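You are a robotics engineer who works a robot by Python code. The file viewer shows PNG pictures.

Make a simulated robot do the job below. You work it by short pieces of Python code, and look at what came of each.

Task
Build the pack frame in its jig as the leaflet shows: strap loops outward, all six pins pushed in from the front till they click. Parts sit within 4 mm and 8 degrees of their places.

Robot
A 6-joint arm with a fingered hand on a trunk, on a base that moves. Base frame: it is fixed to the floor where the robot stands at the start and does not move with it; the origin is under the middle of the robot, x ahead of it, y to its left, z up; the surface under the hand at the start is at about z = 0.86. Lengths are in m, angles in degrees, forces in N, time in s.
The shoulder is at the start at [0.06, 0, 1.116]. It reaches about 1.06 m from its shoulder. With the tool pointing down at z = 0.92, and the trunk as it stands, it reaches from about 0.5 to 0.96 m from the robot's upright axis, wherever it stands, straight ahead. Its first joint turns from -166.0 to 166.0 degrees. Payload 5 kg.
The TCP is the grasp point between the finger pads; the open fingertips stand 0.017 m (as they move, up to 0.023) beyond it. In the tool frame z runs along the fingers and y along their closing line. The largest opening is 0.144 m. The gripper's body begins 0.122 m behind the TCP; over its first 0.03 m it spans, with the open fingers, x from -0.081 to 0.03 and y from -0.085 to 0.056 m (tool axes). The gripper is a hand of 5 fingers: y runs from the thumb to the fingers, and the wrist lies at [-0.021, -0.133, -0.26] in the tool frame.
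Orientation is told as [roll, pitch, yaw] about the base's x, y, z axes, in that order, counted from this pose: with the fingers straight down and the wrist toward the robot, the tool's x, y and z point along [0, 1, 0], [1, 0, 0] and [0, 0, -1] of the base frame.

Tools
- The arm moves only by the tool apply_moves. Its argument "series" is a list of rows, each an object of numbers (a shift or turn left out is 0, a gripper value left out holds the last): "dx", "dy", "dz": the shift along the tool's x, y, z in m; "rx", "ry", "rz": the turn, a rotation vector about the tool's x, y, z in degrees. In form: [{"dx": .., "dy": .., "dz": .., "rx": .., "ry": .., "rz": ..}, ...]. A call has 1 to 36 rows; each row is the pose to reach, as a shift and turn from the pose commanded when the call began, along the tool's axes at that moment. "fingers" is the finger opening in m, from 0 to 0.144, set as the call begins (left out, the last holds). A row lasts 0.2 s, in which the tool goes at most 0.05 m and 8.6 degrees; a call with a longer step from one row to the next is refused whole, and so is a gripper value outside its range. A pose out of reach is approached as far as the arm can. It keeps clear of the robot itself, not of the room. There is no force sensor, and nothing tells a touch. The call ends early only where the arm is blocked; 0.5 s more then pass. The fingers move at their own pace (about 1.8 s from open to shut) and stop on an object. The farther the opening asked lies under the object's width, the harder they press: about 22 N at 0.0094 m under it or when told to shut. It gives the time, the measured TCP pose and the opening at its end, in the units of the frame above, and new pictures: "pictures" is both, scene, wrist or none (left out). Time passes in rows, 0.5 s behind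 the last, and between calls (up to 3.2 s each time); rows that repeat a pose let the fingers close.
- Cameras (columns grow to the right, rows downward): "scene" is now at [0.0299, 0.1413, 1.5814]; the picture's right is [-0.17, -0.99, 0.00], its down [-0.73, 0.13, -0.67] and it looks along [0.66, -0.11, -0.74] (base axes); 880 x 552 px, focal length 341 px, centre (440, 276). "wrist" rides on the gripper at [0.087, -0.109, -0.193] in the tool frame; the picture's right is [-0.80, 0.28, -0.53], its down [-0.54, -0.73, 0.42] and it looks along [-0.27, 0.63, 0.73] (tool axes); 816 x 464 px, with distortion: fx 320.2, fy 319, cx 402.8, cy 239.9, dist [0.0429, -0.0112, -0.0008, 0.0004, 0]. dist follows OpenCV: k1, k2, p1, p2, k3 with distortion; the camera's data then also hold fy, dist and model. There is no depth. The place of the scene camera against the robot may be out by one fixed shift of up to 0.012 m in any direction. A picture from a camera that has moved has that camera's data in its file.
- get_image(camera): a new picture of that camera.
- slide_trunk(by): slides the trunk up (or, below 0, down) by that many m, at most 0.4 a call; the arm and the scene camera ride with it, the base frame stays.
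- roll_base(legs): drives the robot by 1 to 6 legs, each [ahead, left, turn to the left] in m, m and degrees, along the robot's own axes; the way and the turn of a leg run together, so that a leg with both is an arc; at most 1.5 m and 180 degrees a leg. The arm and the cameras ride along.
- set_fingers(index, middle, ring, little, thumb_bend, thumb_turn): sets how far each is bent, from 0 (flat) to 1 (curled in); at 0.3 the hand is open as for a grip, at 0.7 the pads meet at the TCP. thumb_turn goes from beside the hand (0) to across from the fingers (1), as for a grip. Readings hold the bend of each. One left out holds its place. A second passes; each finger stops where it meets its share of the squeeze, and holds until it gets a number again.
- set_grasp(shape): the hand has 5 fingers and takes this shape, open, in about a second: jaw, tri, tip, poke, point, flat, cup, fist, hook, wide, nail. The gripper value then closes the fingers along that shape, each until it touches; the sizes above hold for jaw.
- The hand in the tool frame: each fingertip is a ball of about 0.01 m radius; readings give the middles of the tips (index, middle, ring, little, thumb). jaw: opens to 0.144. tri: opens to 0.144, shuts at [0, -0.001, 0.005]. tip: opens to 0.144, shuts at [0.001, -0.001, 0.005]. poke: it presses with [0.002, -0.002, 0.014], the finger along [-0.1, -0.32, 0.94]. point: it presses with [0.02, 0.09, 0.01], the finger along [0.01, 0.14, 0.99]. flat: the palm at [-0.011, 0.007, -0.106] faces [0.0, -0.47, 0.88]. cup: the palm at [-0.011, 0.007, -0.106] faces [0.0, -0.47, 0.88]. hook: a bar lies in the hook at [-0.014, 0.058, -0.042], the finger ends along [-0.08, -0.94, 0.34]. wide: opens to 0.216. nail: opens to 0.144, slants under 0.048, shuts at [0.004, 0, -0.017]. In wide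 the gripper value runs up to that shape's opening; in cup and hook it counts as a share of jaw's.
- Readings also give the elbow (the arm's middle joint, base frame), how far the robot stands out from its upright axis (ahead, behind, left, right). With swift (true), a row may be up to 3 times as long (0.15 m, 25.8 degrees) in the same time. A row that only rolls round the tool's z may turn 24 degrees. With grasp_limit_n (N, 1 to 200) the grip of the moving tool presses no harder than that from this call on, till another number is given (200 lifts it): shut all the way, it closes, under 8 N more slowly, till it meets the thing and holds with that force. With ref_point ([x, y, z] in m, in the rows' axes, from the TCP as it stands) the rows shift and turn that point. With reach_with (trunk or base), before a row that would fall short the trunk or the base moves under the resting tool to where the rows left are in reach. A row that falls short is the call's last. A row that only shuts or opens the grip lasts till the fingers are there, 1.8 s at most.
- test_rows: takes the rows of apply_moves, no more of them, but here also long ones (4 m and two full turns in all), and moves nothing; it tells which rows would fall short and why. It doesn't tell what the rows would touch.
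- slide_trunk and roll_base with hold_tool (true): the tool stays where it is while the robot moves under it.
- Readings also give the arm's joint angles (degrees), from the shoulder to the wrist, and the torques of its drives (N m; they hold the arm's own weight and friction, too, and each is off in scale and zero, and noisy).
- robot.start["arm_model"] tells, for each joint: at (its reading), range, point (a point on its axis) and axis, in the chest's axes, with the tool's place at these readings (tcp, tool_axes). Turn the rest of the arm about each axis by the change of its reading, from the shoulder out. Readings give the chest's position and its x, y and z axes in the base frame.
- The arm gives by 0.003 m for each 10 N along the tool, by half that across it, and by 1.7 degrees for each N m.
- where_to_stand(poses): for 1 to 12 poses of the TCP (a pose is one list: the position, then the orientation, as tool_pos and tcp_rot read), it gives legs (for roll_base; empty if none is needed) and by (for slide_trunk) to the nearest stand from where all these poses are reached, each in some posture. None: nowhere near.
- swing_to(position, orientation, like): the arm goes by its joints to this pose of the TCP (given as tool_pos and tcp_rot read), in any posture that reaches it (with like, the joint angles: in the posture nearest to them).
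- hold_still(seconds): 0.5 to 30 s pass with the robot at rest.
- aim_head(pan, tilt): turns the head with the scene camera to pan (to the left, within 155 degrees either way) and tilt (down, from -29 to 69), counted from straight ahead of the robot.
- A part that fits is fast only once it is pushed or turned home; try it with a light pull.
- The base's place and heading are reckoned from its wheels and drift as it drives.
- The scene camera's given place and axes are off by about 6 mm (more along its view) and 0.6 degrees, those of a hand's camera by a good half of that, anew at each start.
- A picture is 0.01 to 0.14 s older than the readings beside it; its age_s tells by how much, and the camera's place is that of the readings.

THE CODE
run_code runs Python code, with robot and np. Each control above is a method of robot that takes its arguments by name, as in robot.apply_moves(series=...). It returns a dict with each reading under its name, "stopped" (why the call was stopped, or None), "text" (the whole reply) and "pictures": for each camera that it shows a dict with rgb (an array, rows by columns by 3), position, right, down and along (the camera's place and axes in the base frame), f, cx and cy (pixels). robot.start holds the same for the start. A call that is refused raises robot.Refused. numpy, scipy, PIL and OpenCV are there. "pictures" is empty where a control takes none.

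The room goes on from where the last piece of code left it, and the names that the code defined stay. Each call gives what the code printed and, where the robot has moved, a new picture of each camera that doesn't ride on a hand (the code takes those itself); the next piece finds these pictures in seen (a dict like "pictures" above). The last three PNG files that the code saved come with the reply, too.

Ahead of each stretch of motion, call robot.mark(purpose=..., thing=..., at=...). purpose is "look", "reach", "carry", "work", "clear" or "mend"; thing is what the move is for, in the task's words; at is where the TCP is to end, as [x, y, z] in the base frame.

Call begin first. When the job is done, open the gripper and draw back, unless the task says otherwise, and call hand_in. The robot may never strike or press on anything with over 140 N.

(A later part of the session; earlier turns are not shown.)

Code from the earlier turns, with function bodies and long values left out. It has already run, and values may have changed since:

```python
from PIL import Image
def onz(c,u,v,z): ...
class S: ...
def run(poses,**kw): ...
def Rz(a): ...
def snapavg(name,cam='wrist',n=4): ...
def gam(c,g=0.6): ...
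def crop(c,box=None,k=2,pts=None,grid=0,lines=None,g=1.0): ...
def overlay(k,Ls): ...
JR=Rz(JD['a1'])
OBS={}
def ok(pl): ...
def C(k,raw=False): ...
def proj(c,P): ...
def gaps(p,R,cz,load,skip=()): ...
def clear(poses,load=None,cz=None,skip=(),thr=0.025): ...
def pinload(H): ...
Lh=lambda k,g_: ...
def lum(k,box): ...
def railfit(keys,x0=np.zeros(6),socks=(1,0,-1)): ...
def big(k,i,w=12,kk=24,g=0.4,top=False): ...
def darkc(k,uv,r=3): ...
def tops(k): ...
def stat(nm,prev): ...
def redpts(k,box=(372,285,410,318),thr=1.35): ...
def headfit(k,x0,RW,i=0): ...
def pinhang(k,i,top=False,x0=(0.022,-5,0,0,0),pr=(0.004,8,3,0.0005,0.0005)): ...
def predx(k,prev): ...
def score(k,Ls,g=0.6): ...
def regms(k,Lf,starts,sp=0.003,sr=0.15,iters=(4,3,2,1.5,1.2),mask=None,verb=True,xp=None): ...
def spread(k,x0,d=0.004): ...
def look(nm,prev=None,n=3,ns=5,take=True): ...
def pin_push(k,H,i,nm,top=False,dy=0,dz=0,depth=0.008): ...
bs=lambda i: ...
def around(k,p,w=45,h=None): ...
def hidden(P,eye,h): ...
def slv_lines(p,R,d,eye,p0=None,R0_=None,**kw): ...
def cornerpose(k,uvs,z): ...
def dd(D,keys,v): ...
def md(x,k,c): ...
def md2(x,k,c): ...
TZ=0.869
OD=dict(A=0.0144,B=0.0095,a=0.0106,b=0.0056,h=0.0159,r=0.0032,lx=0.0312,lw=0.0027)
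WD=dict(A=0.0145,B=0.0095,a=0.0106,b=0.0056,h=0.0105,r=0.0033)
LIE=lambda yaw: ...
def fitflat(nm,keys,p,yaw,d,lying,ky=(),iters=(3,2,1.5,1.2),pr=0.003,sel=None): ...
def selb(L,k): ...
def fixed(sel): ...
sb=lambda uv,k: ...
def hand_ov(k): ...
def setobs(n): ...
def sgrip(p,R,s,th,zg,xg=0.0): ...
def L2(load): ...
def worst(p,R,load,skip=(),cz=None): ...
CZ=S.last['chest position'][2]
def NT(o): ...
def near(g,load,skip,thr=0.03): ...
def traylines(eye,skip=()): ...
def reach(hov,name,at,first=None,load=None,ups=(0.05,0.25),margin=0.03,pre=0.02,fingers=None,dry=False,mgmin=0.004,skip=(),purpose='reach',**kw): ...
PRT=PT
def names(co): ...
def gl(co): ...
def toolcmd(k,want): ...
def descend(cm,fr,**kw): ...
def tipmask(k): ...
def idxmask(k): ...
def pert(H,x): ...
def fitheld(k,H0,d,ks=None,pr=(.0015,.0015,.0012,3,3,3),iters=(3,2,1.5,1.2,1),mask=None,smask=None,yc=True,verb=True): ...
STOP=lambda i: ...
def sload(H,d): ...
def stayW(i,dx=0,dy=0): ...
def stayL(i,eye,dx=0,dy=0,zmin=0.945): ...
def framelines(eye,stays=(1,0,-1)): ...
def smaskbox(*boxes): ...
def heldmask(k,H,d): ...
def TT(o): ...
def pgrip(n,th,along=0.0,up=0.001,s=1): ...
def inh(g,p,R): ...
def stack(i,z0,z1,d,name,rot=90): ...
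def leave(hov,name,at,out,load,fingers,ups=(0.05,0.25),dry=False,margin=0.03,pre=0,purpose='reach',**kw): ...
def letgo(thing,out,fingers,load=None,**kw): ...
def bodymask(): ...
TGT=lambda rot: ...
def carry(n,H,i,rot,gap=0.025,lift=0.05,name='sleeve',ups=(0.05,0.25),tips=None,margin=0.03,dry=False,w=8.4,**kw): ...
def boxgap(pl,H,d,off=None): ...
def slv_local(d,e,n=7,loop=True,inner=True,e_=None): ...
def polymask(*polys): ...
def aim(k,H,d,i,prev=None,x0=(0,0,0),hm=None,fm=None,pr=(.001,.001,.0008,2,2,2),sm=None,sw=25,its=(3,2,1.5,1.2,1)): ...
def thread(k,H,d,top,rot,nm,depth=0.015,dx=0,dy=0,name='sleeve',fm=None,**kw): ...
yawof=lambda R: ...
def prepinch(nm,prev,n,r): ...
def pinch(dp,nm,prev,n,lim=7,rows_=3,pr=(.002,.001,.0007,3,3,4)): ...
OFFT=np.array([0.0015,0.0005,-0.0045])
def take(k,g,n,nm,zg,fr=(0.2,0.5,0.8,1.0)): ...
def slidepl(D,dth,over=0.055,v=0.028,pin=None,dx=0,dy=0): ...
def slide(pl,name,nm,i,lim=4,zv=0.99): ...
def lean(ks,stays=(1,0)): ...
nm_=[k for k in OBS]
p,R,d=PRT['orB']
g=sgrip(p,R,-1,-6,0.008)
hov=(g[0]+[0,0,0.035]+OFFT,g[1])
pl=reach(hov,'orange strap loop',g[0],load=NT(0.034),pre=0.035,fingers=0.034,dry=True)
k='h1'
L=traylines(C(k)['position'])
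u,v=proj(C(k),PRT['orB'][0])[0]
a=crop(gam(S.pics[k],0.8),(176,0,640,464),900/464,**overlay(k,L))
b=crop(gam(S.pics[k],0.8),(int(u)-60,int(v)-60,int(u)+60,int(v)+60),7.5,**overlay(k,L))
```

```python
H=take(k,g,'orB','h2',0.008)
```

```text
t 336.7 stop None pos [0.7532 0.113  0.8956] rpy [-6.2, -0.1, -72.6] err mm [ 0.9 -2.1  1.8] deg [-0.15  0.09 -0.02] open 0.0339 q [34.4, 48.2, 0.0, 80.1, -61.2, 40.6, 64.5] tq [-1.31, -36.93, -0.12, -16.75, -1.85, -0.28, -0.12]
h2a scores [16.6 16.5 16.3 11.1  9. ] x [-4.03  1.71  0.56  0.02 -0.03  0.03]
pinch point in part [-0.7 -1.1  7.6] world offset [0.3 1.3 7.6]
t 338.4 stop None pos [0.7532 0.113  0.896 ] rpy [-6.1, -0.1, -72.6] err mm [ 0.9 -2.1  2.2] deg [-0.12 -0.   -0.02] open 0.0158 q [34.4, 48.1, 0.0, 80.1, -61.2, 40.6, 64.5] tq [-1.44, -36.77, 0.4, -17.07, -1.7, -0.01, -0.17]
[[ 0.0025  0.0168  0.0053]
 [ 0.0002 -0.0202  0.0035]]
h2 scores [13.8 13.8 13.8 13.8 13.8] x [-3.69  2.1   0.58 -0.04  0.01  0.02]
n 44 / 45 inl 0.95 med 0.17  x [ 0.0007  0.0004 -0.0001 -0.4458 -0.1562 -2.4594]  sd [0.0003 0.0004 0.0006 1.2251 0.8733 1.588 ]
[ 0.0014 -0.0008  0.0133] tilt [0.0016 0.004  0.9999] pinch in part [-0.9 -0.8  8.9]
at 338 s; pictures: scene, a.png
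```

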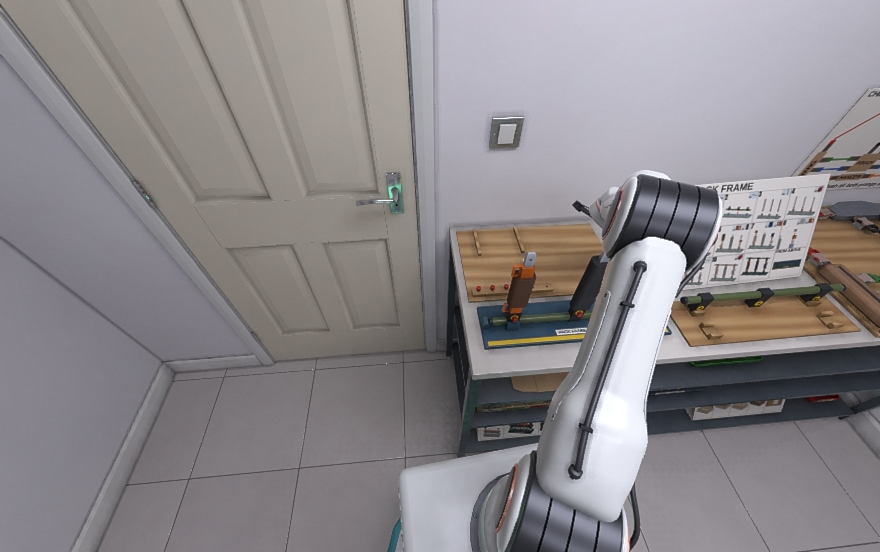

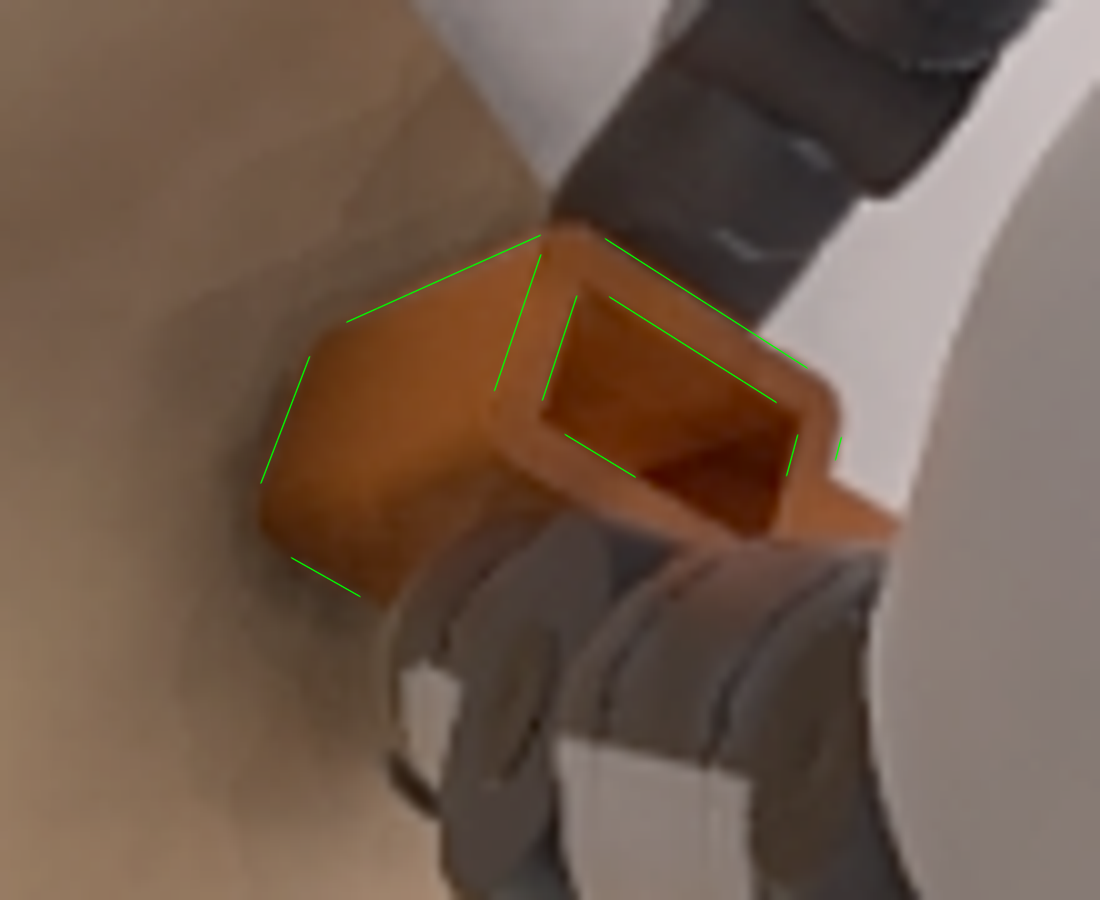

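```python
r=carry('orB',H,-1,-90,name='orange strap loop',gap=0.024,lift=0.06,fingers=0.0,grasp_limit_n=8)
snapavg('h4');snapavg('sh4','scene');H2,top=aim('h4',H,OD,-1,sw=30)
```

```text
transit cost 0.10 viol 0.1 mm len 0.30 zmax 1.20
n 14 min margin 61 max dq 18 d 0.601..0.669 min q6 41 end [ 57.  15.  89.  15.  60. -82.]
near {'stay-1': '16 #38 @1.00'}
t 341.9 stop None pos [0.6103 0.1253 1.1936] rpy [-6.1, 0.2, -7.2] err mm [-1.7 -3.4  4.2] deg [-0.15  0.08 -0.14] open 0.0164 q [57.6, 14.3, 0.0, 88.3, 14.4, 61.0, -82.3] tq [-2.18, -26.67, 0.42, -18.64, 1.12, -0.03, -0.09]
[[0.0025, 0.0168, 0.0053], [-0.0119, -0.0029, -0.0828], [-0.0356, -0.0073, -0.0927], [-0.0516, -0.0076, -0.0995], [0.0016, -0.02, 0.0038]]
h4 scores [18.1 18.1 18.1 18.  11.1] x [-1.09  1.61 -0.67 -0.11 -0.02  0.05]
n 45 / 47 inl 0.98 med 0.1  x [-0.      0.      0.0001  0.5032  0.663   0.0528]  sd [0.0003 0.0004 0.0007 0.9235 0.7541 1.2894]
n 134 / 162 inl 0.87 med 0.19  x [ 0.0014 -0.0017]  sd [0.0005 0.0006]
bottom vs tip (back,left,up) mm [-1.9  2.2 26.1] axis [ 0.009 -0.009  1.   ] yaw -90.2
at 342 s; pictures: scene, a.png
```

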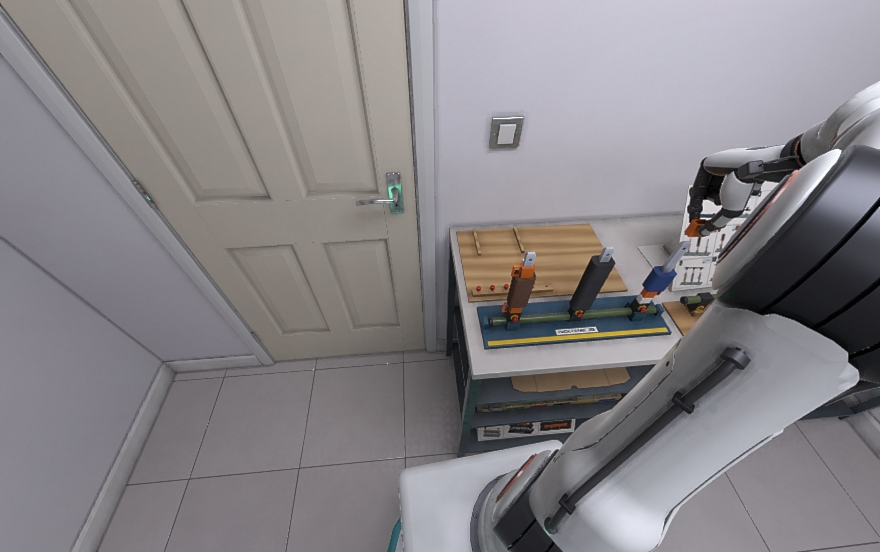

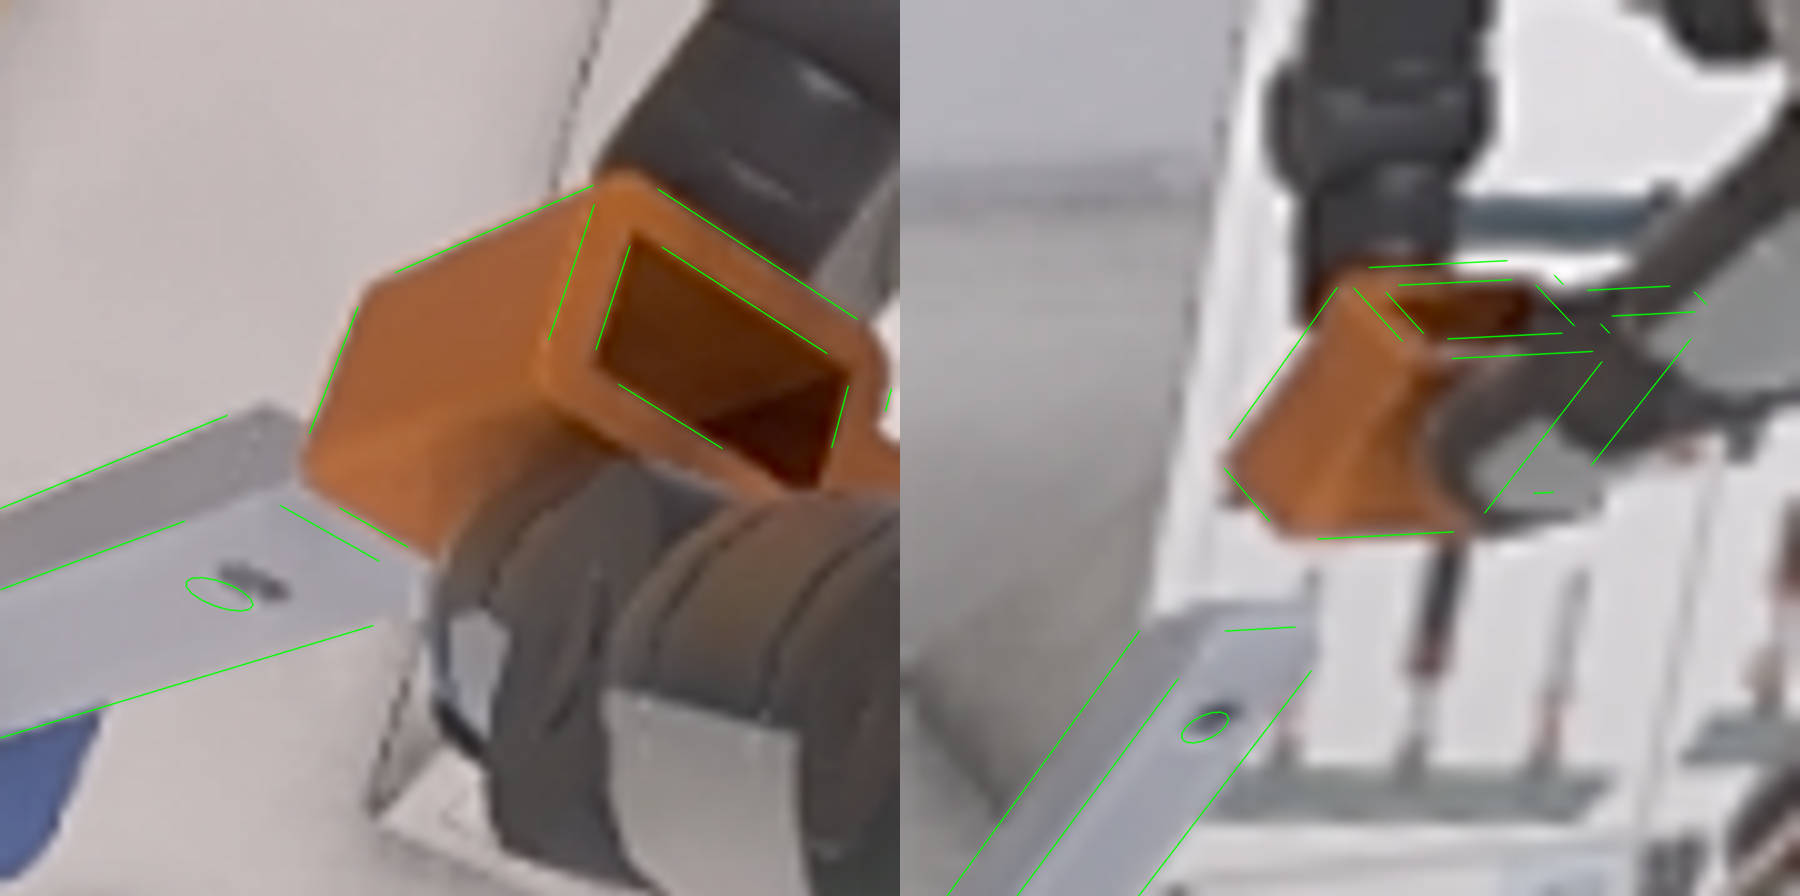

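```python
H3=thread('h4',H2,OD,top,-90,'h5',dx=-0.0004,dy=0.0002,name='orange strap loop')
```

```text
t 343.4 stop None pos [0.6136 0.1221 1.1527] rpy [-6.4, -0.3, -7.2] err mm [ 0.4 -4.7  4.3] deg [ 0.04  0.11 -0.29] open 0.0161 q [57.6, 15.7, 0.0, 92.4, 19.1, 55.0, -84.8] tq [-0.97, -28.09, 0.22, -18.42, 1.26, -0.11, -0.11]
n 46 / 47 inl 0.96 med 0.11  x [ 0.0002  0.0001  0.0002 -0.1249  0.0803  0.954 ]  sd [0.0004 0.0006 0.0009 1.0174 0.7858 1.4542]
slip mm [0.2 0.1 0.2] deg [-0.1  0.1  1. ] [[0.0025, 0.0168, 0.0053], [0.0016, -0.02, 0.0038]] Fz 0.8
at 343 s; pictures: scene, a.png
```

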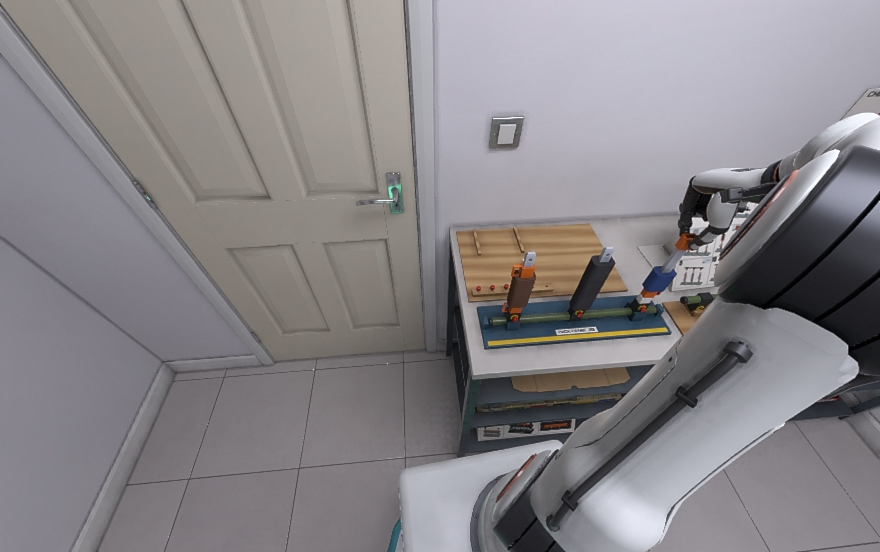

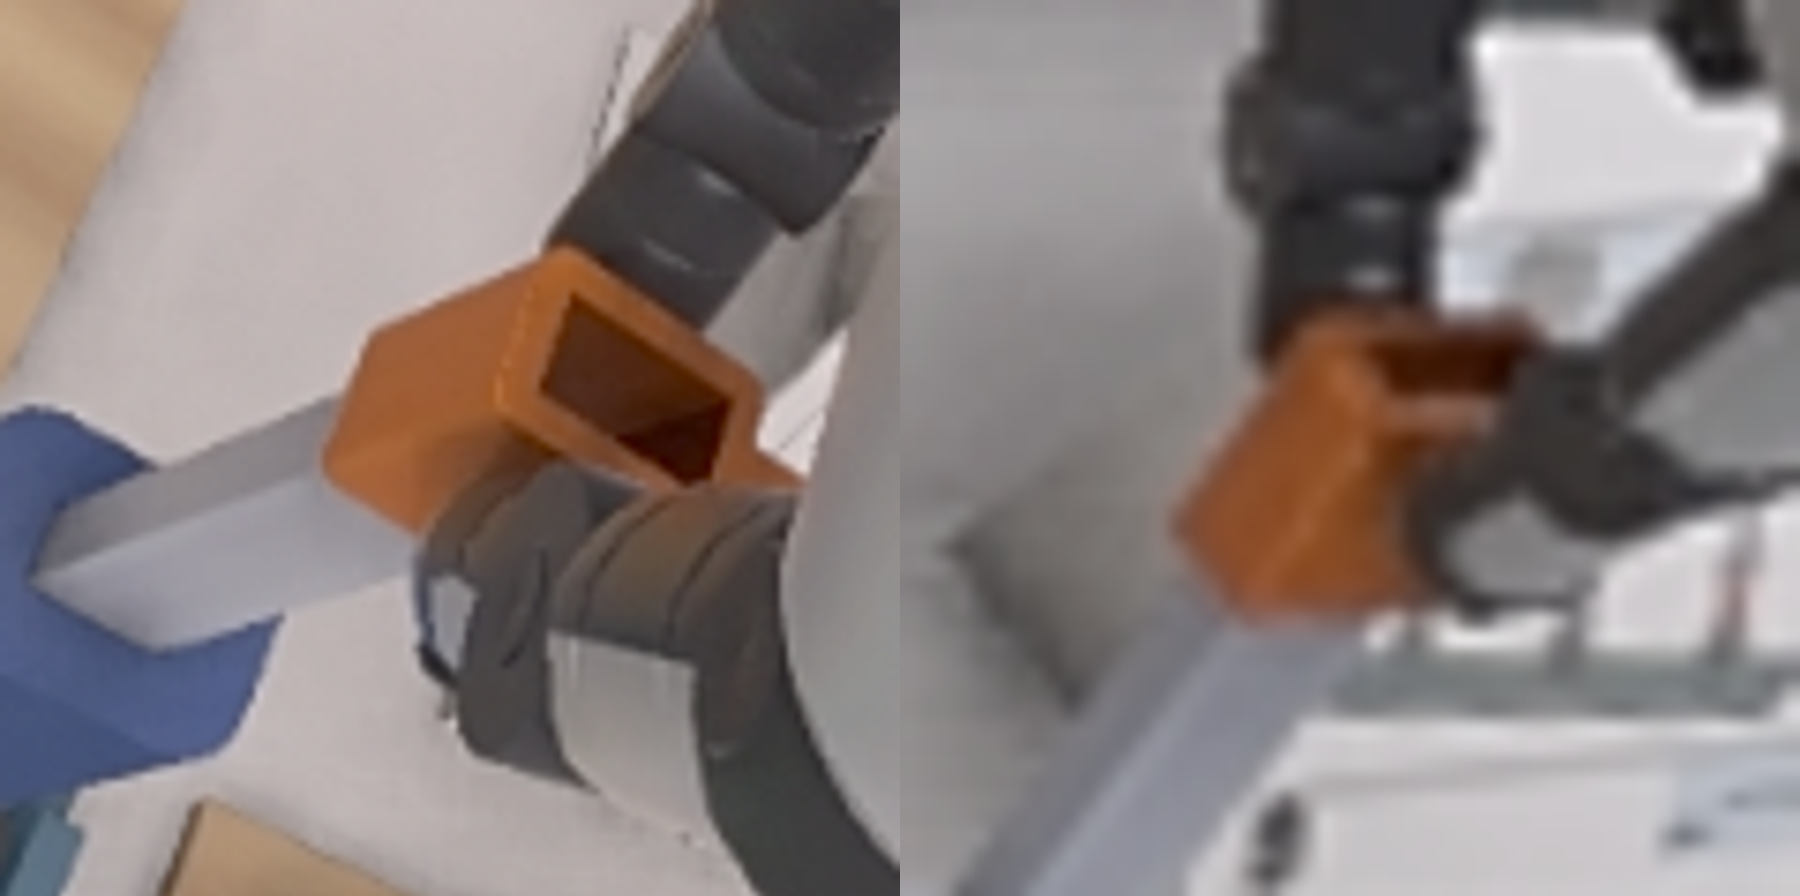

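```python
pl=slidepl(0.076,0);print(len(pl))
slide(pl,'orange strap loop','h6',-1,lim=6,zv=1.07)
```

```text
7
near {'stay-1': '5 #2 @1.00'}
Traceback (most recent call last):
  File "code213", line 2, in <module>
    slide(pl,'orange strap loop','h6',-1,lim=6,zv=1.07)
    ~~~~~^^^^^^^^^^^^^^^^^^^^^^^^^^^^^^^^^^^^^^^^^^^^^^
  File "code181", line 3, in slide
    assert clear(pl,None,thr=0.025)>0.006 and ok(pl);robot.mark(purpose='carry',thing=name,at=pl[-1][0].tolist())
           ^^^^^^^^^^^^^^^^^^^^^^^^^^^^^^^^^^^^^^^^^
AssertionError
at 343 s; pictures: none, as the robot has not moved
```

```python
for dth in (-16,16,20):
    pl=slidepl(0.076,dth,over=0.06);print(dth,len(pl),clear(pl,None,thr=0.025))
```

```text
near {'stay-1': '4 #2 @1.00'}
-16 8 0.004469604294336682
near {'stay-1': '7 #2 @1.00'}
16 8 0.007190602692778804
near {'stay-1': '10 #2 @1.00'}
20 8 0.009603334428737682
at 343 s; pictures: none, as the robot has not moved
```

```python
pl=slidepl(0.076,20,over=0.06)
slide(pl,'orange strap loop','h6',-1,lim=4,zv=1.07)
```

```text
near {'stay-1': '10 #2 @1.00'}
t 345.3 stop None pos [0.6139 0.1235 1.0762] rpy [13.5, -0.6, -7.0] err mm [ 0.9 -1.8  4.6] deg [-0.1  -0.18 -0.1 ] open 0.0151 q [63.1, 31.2, 0.0, 83.2, 24.5, 71.3, -92.0] tq [-0.09, -30.57, -0.23, -15.47, 1.46, 0.94, -0.36]
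[[0.0014, 0.0172, 0.006], [0.0016, -0.02, 0.0038]]
at 345 s; pictures: scene, a.png
```

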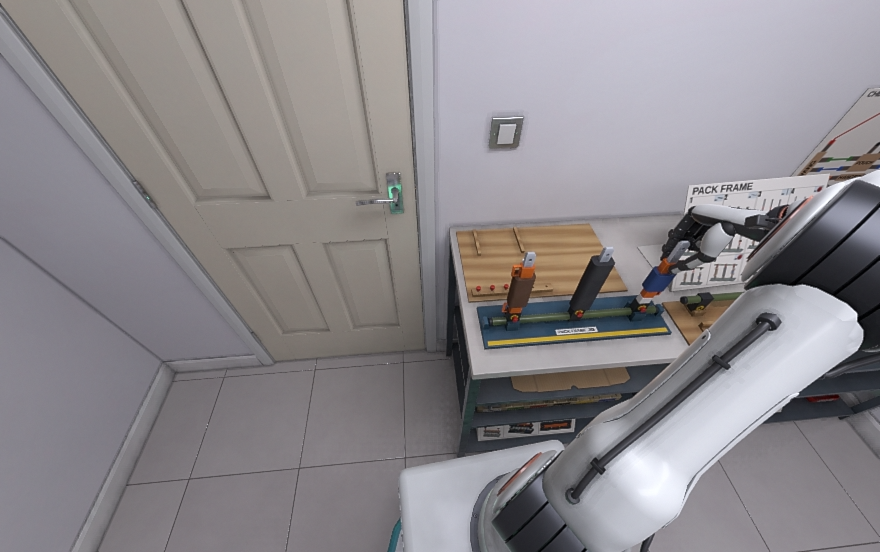

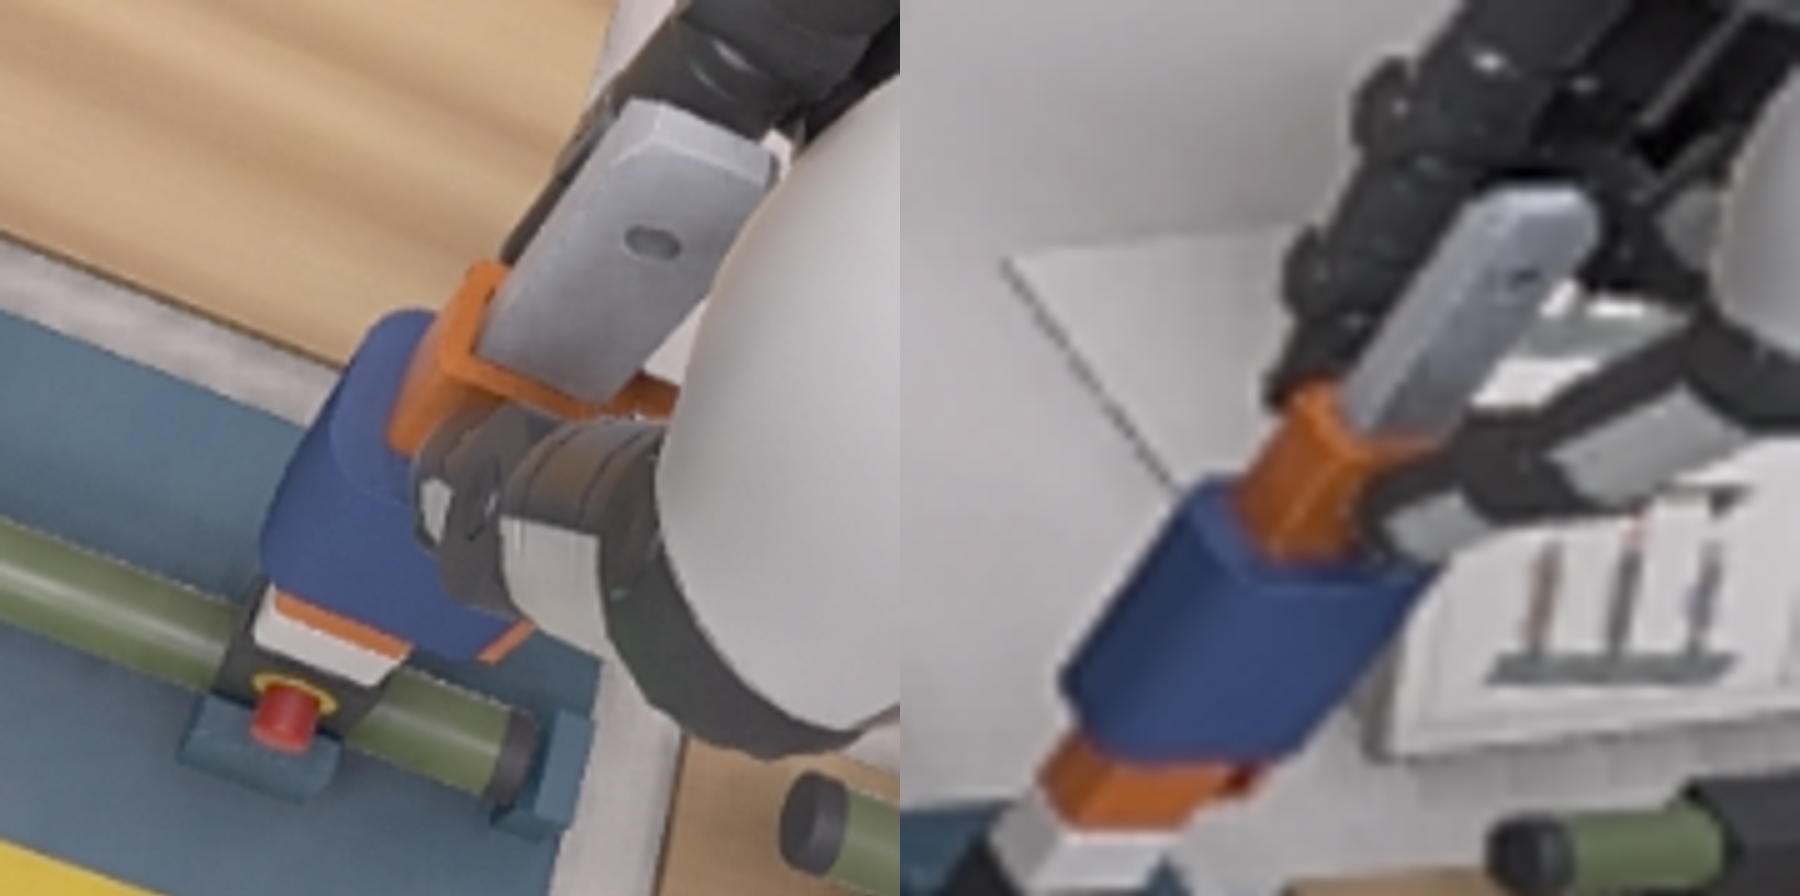

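```python
stack(-1,1.0474,1.0474+2*OD['h'],OD,'R4',-90);PRT.pop('orB')
r=letgo('orange strap loop',[[0,-0.004,0.03],[0.002,-0.006,0.095]],0.034,NT(0.034),grasp_limit_n=200)
p,R,d=PRT['whiteB'];print(d)
for s,th in ((1,0),(1,5),(1,10),(1,15)):
    g=sgrip(p,R,s,th,0.005)
    print('pick',s,th,near(g,NT(0.034),('whiteB',),0.03))
    for z in (1.1397+0.024+0.0105,1.0792+0.0105):
        g2=sgrip(np.r_[STOP(-1)[:2],z],JR@Rz(90),s,th,0.005);print('   place',near(g2,NT(0.02),(),0.025))
```

```text
n 5 min margin 80 max dq 4 d 0.624..0.658 min q6 71 end [ 63.  29.  74.  17.  82. -87.]
near {'stay-1': '6 #37 @0.71', 'R4': '4 #37 @0.00'}
t 347.7 stop None pos [0.6183 0.117  1.1709] rpy [13.4, -0.5, -7.0] err mm [ 3.3 -2.3  4.3] deg [-0.19 -0.07 -0.1 ] open 0.0334 q [63.0, 28.7, 0.0, 73.6, 16.7, 82.3, -86.7] tq [-1.09, -31.0, -0.21, -18.04, 1.9, 1.09, -0.27]
{'A': 0.0145, 'B': 0.0095, 'a': 0.0106, 'b': 0.0056, 'h': 0.0105, 'r': 0.0033}
pick 1 0 m61 q(43,40,-101) table:6#38 stay0:16#34
   place m85 q(15,69,-87) 
   place m80 q(23,58,-92) stay-1:4#36 R4:9#36
pick 1 5 m69 q(39,47,-99) table:6#38 stay0:17#33
   place m84 q(15,75,-87) 
   place m80 q(22,65,-92) stay-1:4#36 R4:9#36
pick 1 10 m66 q(36,54,-97) table:6#38 stay0:14#33
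   place m82 q(15,81,-88) 
   place m80 q(21,71,-92) stay-1:4#36 R4:9#36
pick 1 15 m63 q(33,61,-96) table:6#38 stay0:11#33
   place m76 q(14,88,-88) 
   place m80 q(20,78,-92) stay-1:4#36 R4:9#36
at 348 s; pictures: scene
```

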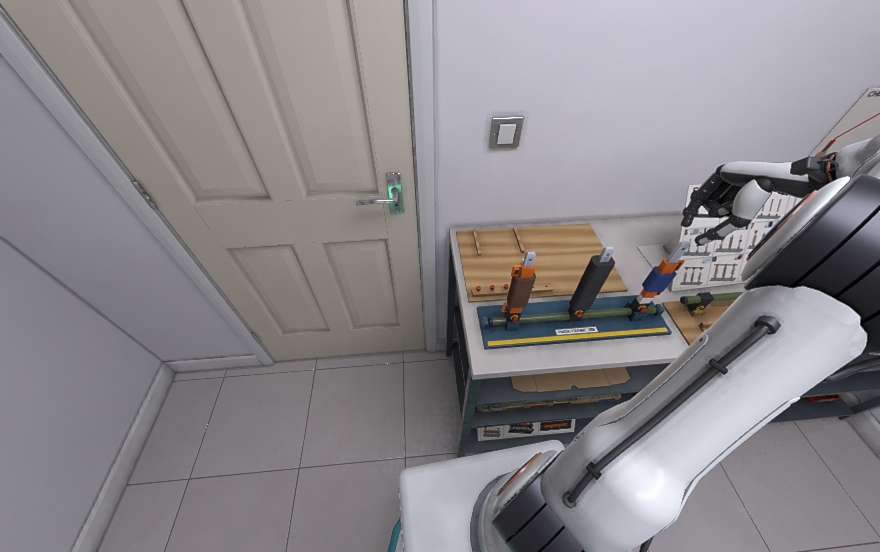

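```python
p,R,d=PRT['whiteB'];g=sgrip(p,R,1,4,0.0045);hov=(g[0]+[0,0,0.035]+OFFT,g[1]);print(near(g,NT(0.034),('whiteB',),0.04))
pl=reach(hov,'white spacer',g[0],load=NT(0.034),pre=0.035,fingers=0.034,dry=True)
print(len(pl));print(np.round([x[0] for x in pl],3))
```

```text
m69 q(40,46,-99) table:6#38 stay0:18#33 M1:38#34
transit cost 0.13 viol 0.2 mm len 0.41 zmax 1.17
n 13 min margin 72 max dq 3 d 0.617..0.652 min q6 48 end [ 32.  46.  82.  37.  48. -97.]
near {'stay-1': '18 #39 @0.00', 'whiteB': '19 #37 @1.00'}
13
[[0.621 0.136 1.171]
 [0.638 0.168 1.17 ]
 [0.659 0.195 1.157]
 [0.681 0.217 1.138]
 [0.702 0.237 1.116]
 [0.724 0.254 1.092]
 [0.745 0.272 1.067]
 [0.766 0.288 1.042]
 [0.786 0.306 1.017]
 [0.807 0.323 0.992]
 [0.828 0.341 0.968]
 [0.839 0.351 0.938]
 [0.839 0.351 0.919]]
at 348 s; pictures: none, as the robot has not moved
```

```python
assert ok(pl);robot.mark(purpose='reach',thing='white spacer',at=g[0].tolist());r=run(pl,fingers=0.034)
k='i1';snapavg(k)
regms(k,traylines,spread(k,[-0.002,0.001,-0.001],0.003),mask=idxmask(k),iters=(5,3,2,1.5,1.2))
L=traylines(C(k)['position'])
u,v=proj(C(k),PRT['whiteB'][0])[0];print(u,v)
a=crop(gam(S.pics[k],0.8),(100,0,564,464),900/464,**overlay(k,L))
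b=crop(gam(S.pics[k],0.8),(int(u)-60,int(v)-60,int(u)+60,int(v)+60),7.5,**overlay(k,L))
Image.fromarray(np.hstack([np.array(a)[:896],np.array(b)[:896]])).save('a.png')
```

```text
t 350.8 stop None pos [0.8397 0.3488 0.9245] rpy [3.9, 0.2, 19.1] err mm [ 0.6 -1.7  5.1] deg [-0.16  0.16 -0.06] open 0.0336 q [32.1, 44.7, 0.0, 82.1, 36.2, 48.4, -96.5] tq [-0.89, -35.42, -0.17, -16.03, 1.21, 0.95, -0.25]
i1 scores [22.8 22.8 22.7 22.7 22.7] x [-1.33  0.36 -0.51  0.11  0.08 -0.13]
369.50897524957065 321.9643351813585
at 351 s; pictures: scene, a.png
```

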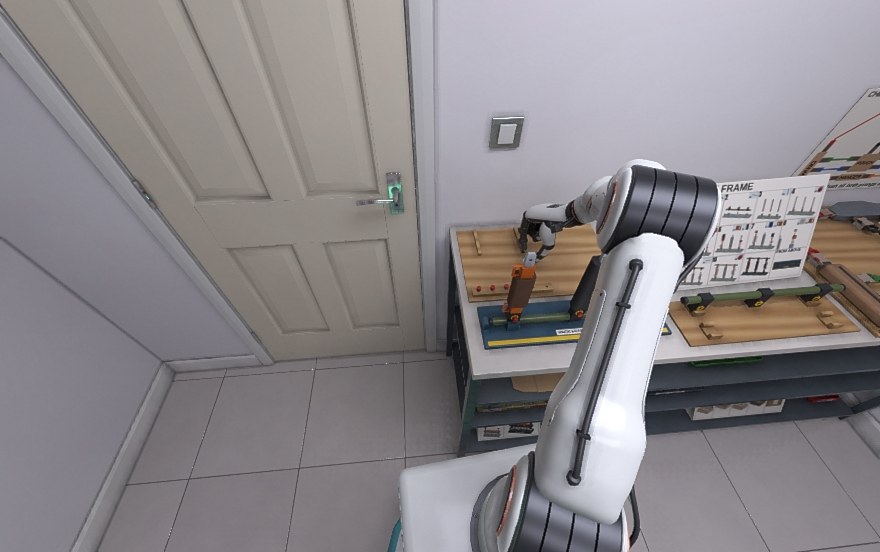

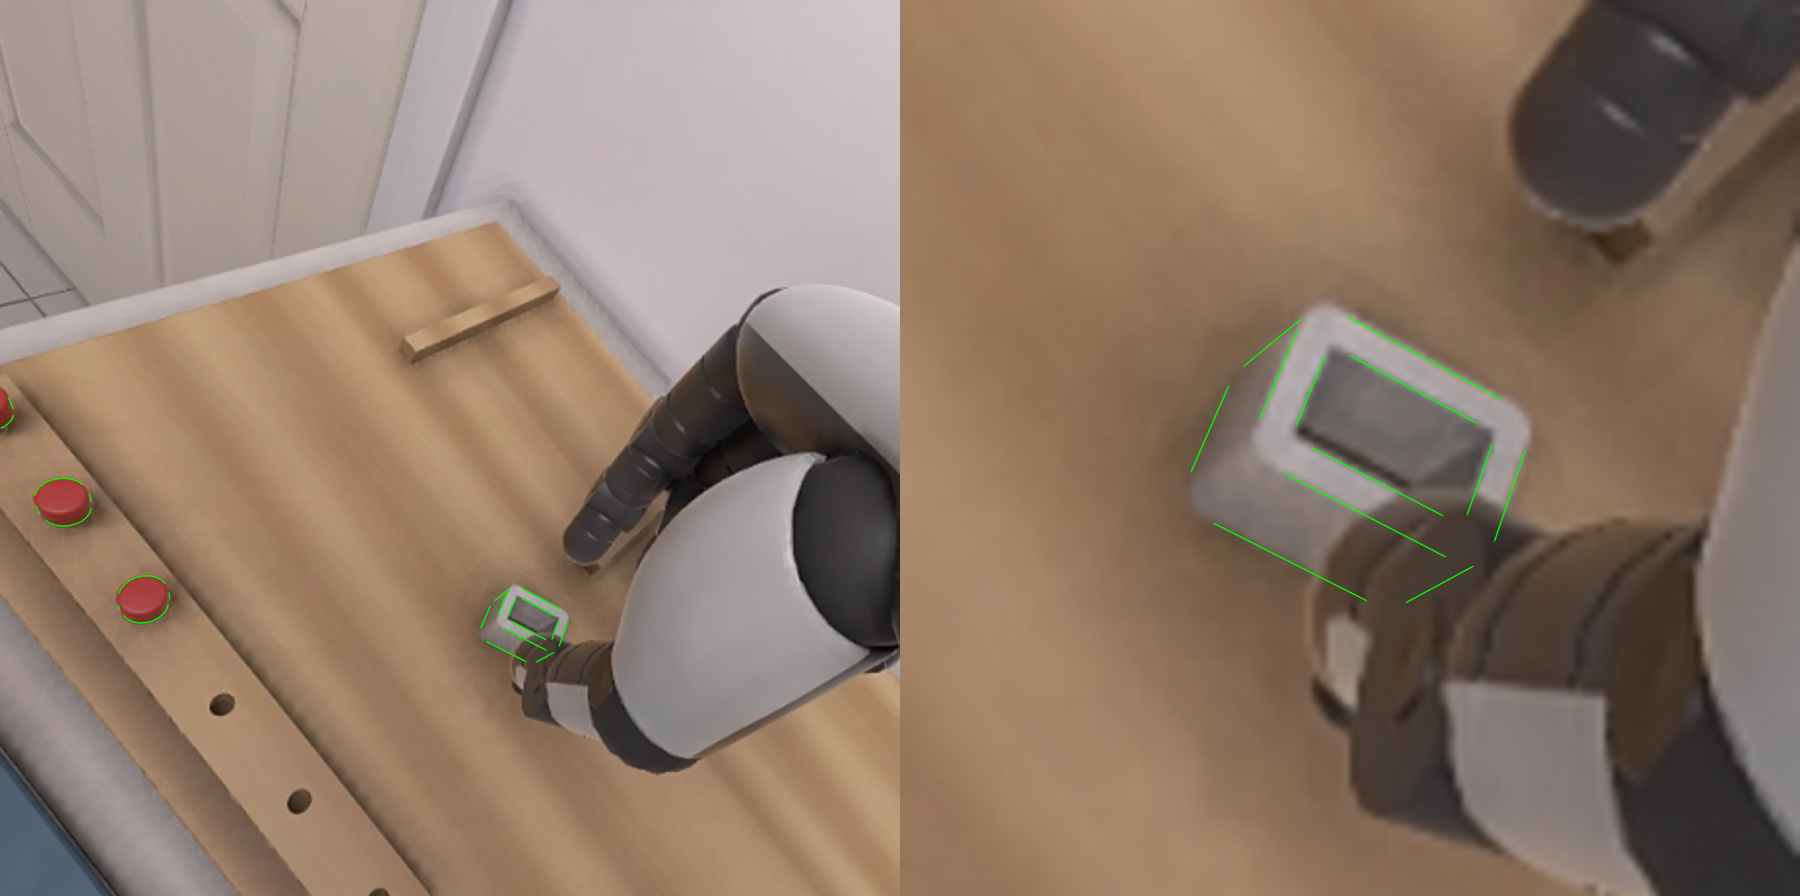

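```python
ft=np.array(r['fingertips']);idx=g[0]+g[1]@ft[0];print(np.round(idx,4))
for px in ((1615,262),(1588,232),(1650,240)):
    uv=(309+(px[0]-900)/7.5,261+px[1]/7.5);P_=onz(C(k),uv,TZ);print(np.round(P_,4),np.round(np.linalg.norm(np.ravel(P_)[:2]-idx[:2])*1e3,1))
```

```text
[0.8628 0.3582 0.8826]
Traceback (most recent call last):
  File "code219", line 3, in <module>
    uv=(309+(px[0]-900)/7.5,261+px[1]/7.5);P_=onz(C(k),uv,TZ);print(np.round(P_,4),np.round(np.linalg.norm(np.ravel(P_)[:2]-idx[:2])*1e3,1))
                                              ~~~^^^^^^^^^^^^
TypeError: onz() missing 1 required positional argument: 'z'
at 351 s; pictures: none, as the robot has not moved
```

```python
for px in ((1615,262),(1588,232),(1650,240)):
    uv=(309+(px[0]-900)/7.5,261+px[1]/7.5);P_=onz(C(k),*uv,TZ);print(np.round(P_,4),np.round(np.linalg.norm(np.ravel(P_)[:2]-idx[:2])*1e3,1))
```

```text
[0.8864 0.341  0.869 ] 29.1
[0.8866 0.3461 0.869 ] 26.7
[0.8926 0.3393 0.869 ] 35.3
at 351 s; pictures: none, as the robot has not moved
```

```python
H=take(k,g,'whiteB','i2',0.0045)
```

```text
t 352.0 stop None pos [0.8391 0.3496 0.8876] rpy [3.9, 0.2, 19.1] err mm [-1.  -0.9  3.9] deg [-0.02  0.35 -0.28] open 0.0336 q [32.0, 48.1, 0.0, 82.0, 39.9, 45.9, -99.8] tq [-1.14, -36.24, -0.2, -16.09, 1.25, 0.98, -0.26]
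i2a scores [22.3 22.2 22.2 22.1 22.1] x [-0.55  0.06 -1.07  0.13  0.08 -0.19]
pinch point in part [-0.5 -0.3  2.8] world offset [ 0.5 -0.4  2.8]
t 353.1 stop None pos [0.8402 0.3498 0.8895] rpy [3.8, 0.1, 19.1] err mm [ 0.4 -0.9  4.6] deg [-0.08  0.22 -0.28] open 0.0139 q [32.0, 47.9, 0.0, 82.1, 39.9, 45.9, -99.6] tq [-1.71, -35.95, 0.61, -15.96, 1.21, 0.97, -0.2]
[[ 0.0013  0.015   0.0063]
 [ 0.0004 -0.0209  0.0042]]
i2 scores [22.4 22.4 22.4 22.3 12.3] x [ 0.07  0.84  0.09  0.08 -0.03 -0.03]
n 37 / 40 inl 0.97 med 0.16  x [-0.0008  0.0003 -0.0001 -0.4001 -0.6885 -1.0454]  sd [0.0004 0.0005 0.0006 2.2376 1.2677 1.7976]
[-0.0014 -0.0021  0.0108] tilt [-0.0119  0.0085  0.9999] pinch in part [1.8 0.7 5.7]
at 353 s; pictures: scene, a.png
```

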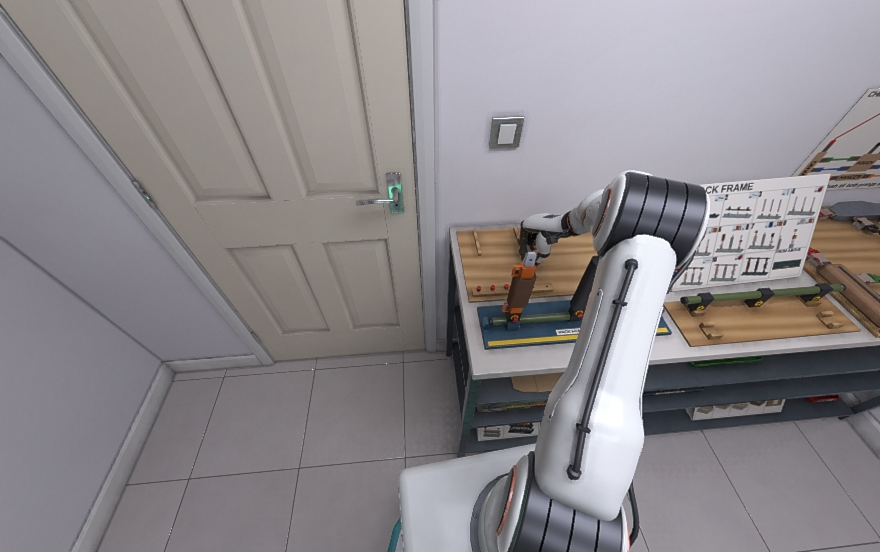

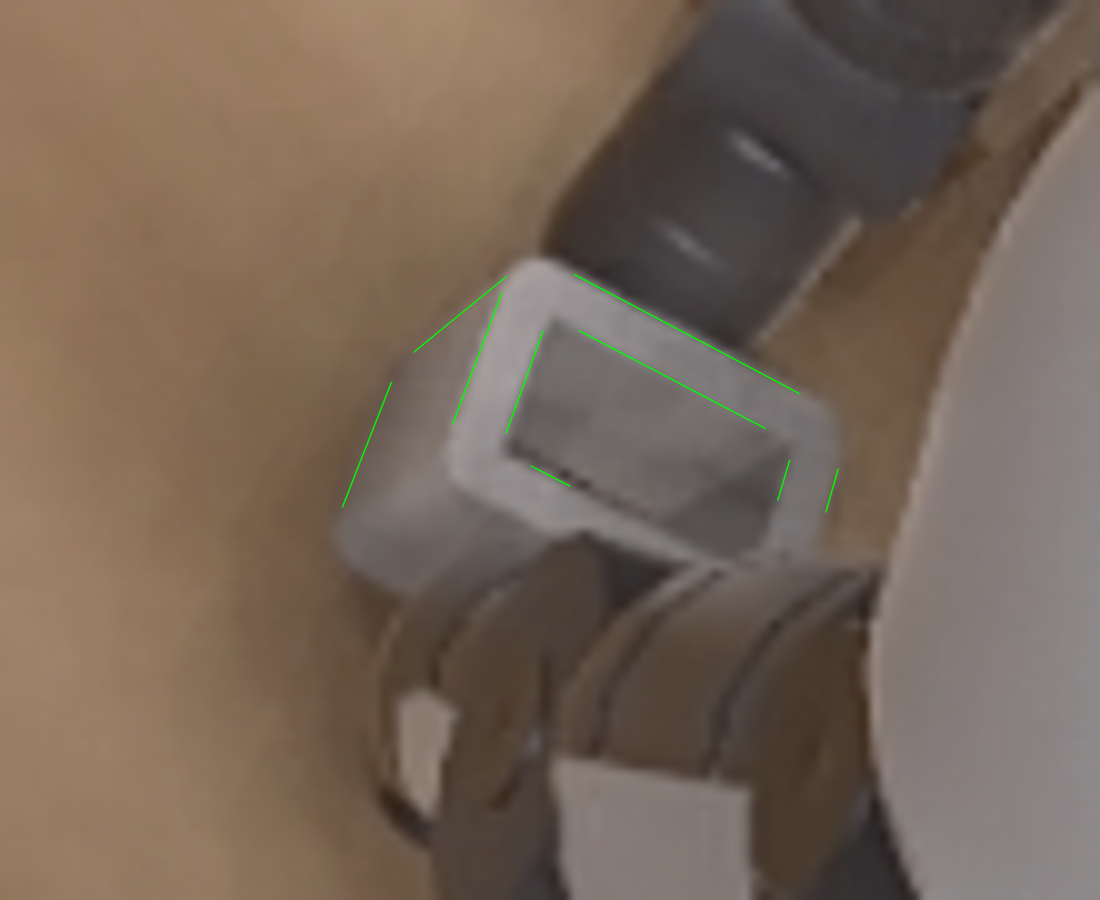

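```python
r=carry('whiteB',H,-1,90,name='white spacer',gap=0.024,lift=0.05,fingers=0.0,grasp_limit_n=8)
snapavg('i4');snapavg('si4','scene');H2,top=aim('i4',H,WD,-1,sw=30)
```

```text
transit cost 0.13 viol 0.2 mm len 0.42 zmax 1.19
n 15 min margin 69 max dq 4 d 0.608..0.641 min q6 46 end [ 60.  22.  80.  15.  74. -86.]
near {'stay-1': '16 #36 @1.00'}
t 356.5 stop None pos [0.6121 0.1263 1.1872] rpy [4.9, 0.4, -6.0] err mm [-1.4 -2.8  5.7] deg [ 0.15 -0.13 -0.39] open 0.0159 q [60.6, 21.7, 0.0, 79.8, 15.0, 74.8, -85.9] tq [-1.66, -29.47, 0.32, -18.38, 1.72, 0.64, -0.11]
[[0.0013, 0.015, 0.0063], [-0.0119, -0.0033, -0.0834], [-0.0344, -0.0058, -0.0921], [-0.0523, -0.0086, -0.1002], [0.001, -0.0209, 0.0039]]
i4 scores [18.6 18.5 18.5 18.5 10.1] x [-1.34  2.12  0.29  0.03 -0.14 -0.1 ]
n 38 / 40 inl 1.0 med 0.1  x [ 0.0003  0.0007 -0.0002  0.274   0.9997  0.4894]  sd [0.0003 0.0005 0.0007 1.6514 1.0266 1.3081]
n 133 / 145 inl 0.92 med 0.18  x [ 0.0021 -0.0011]  sd [0.0003 0.0002]
bottom vs tip (back,left,up) mm [-1.4  1.7 26.2] axis [ 0.    -0.022  1.   ] yaw 89.3
at 357 s; pictures: scene, a.png
```

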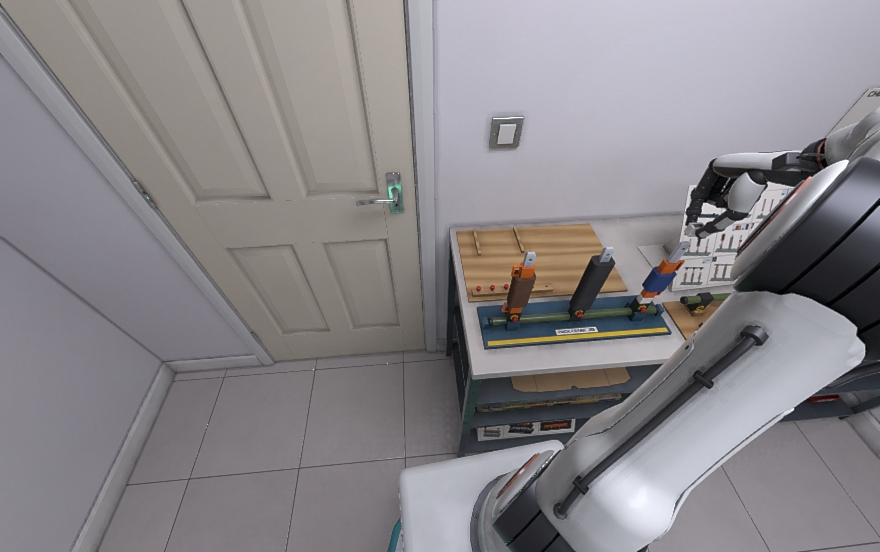

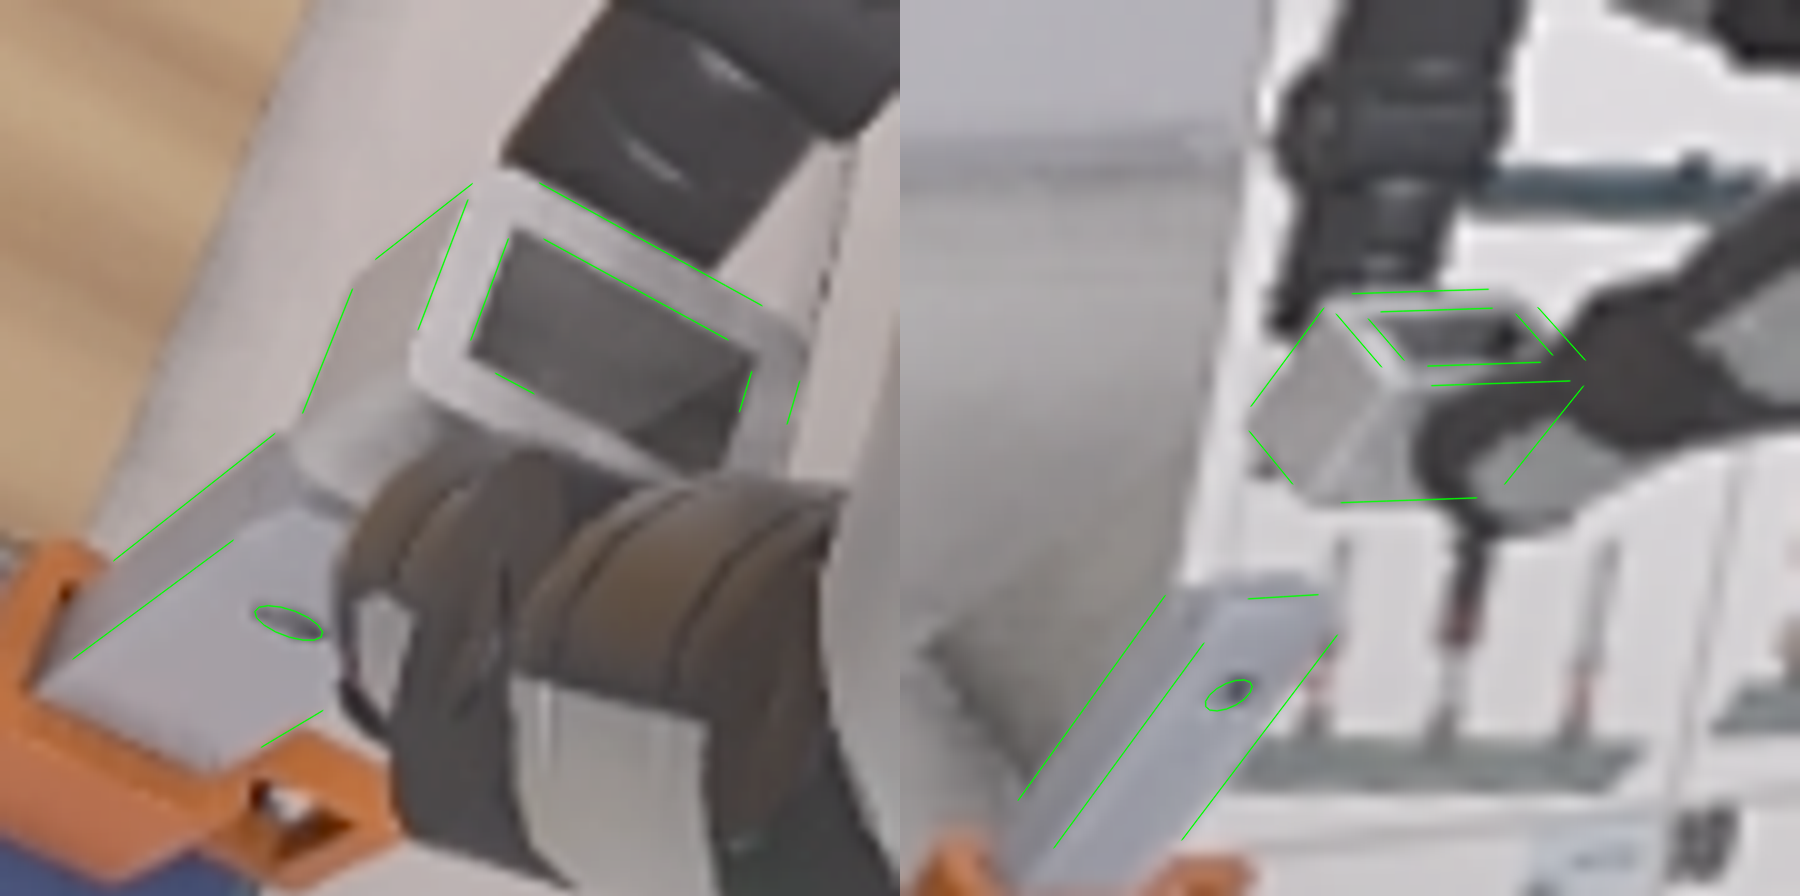

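```python
H3=thread('i4',H2,WD,top,90,'i5',depth=0.013,name='white spacer')
```

```text
t 358.2 stop None pos [0.6139 0.1255 1.1476] rpy [3.6, 0.6, -5.0] err mm [-0.9 -2.3  5.2] deg [ 0.13  0.11 -0.09] open 0.0159 q [60.2, 22.5, 0.0, 84.0, 17.9, 69.1, -88.1] tq [-1.59, -30.62, 0.47, -17.61, 1.69, 0.64, -0.24]
n 40 / 42 inl 1.0 med 0.12  x [ 0.0001 -0.     -0.0001 -0.206   0.2107  0.1253]  sd [0.0004 0.0007 0.001  2.0232 1.0935 1.4471]
slip mm [ 0.1 -0.  -0.1] deg [-0.2  0.2  0.1] [[0.0013, 0.015, 0.0063], [0.001, -0.0209, 0.0039]] Fz -0.1
at 358 s; pictures: scene, a.png
```

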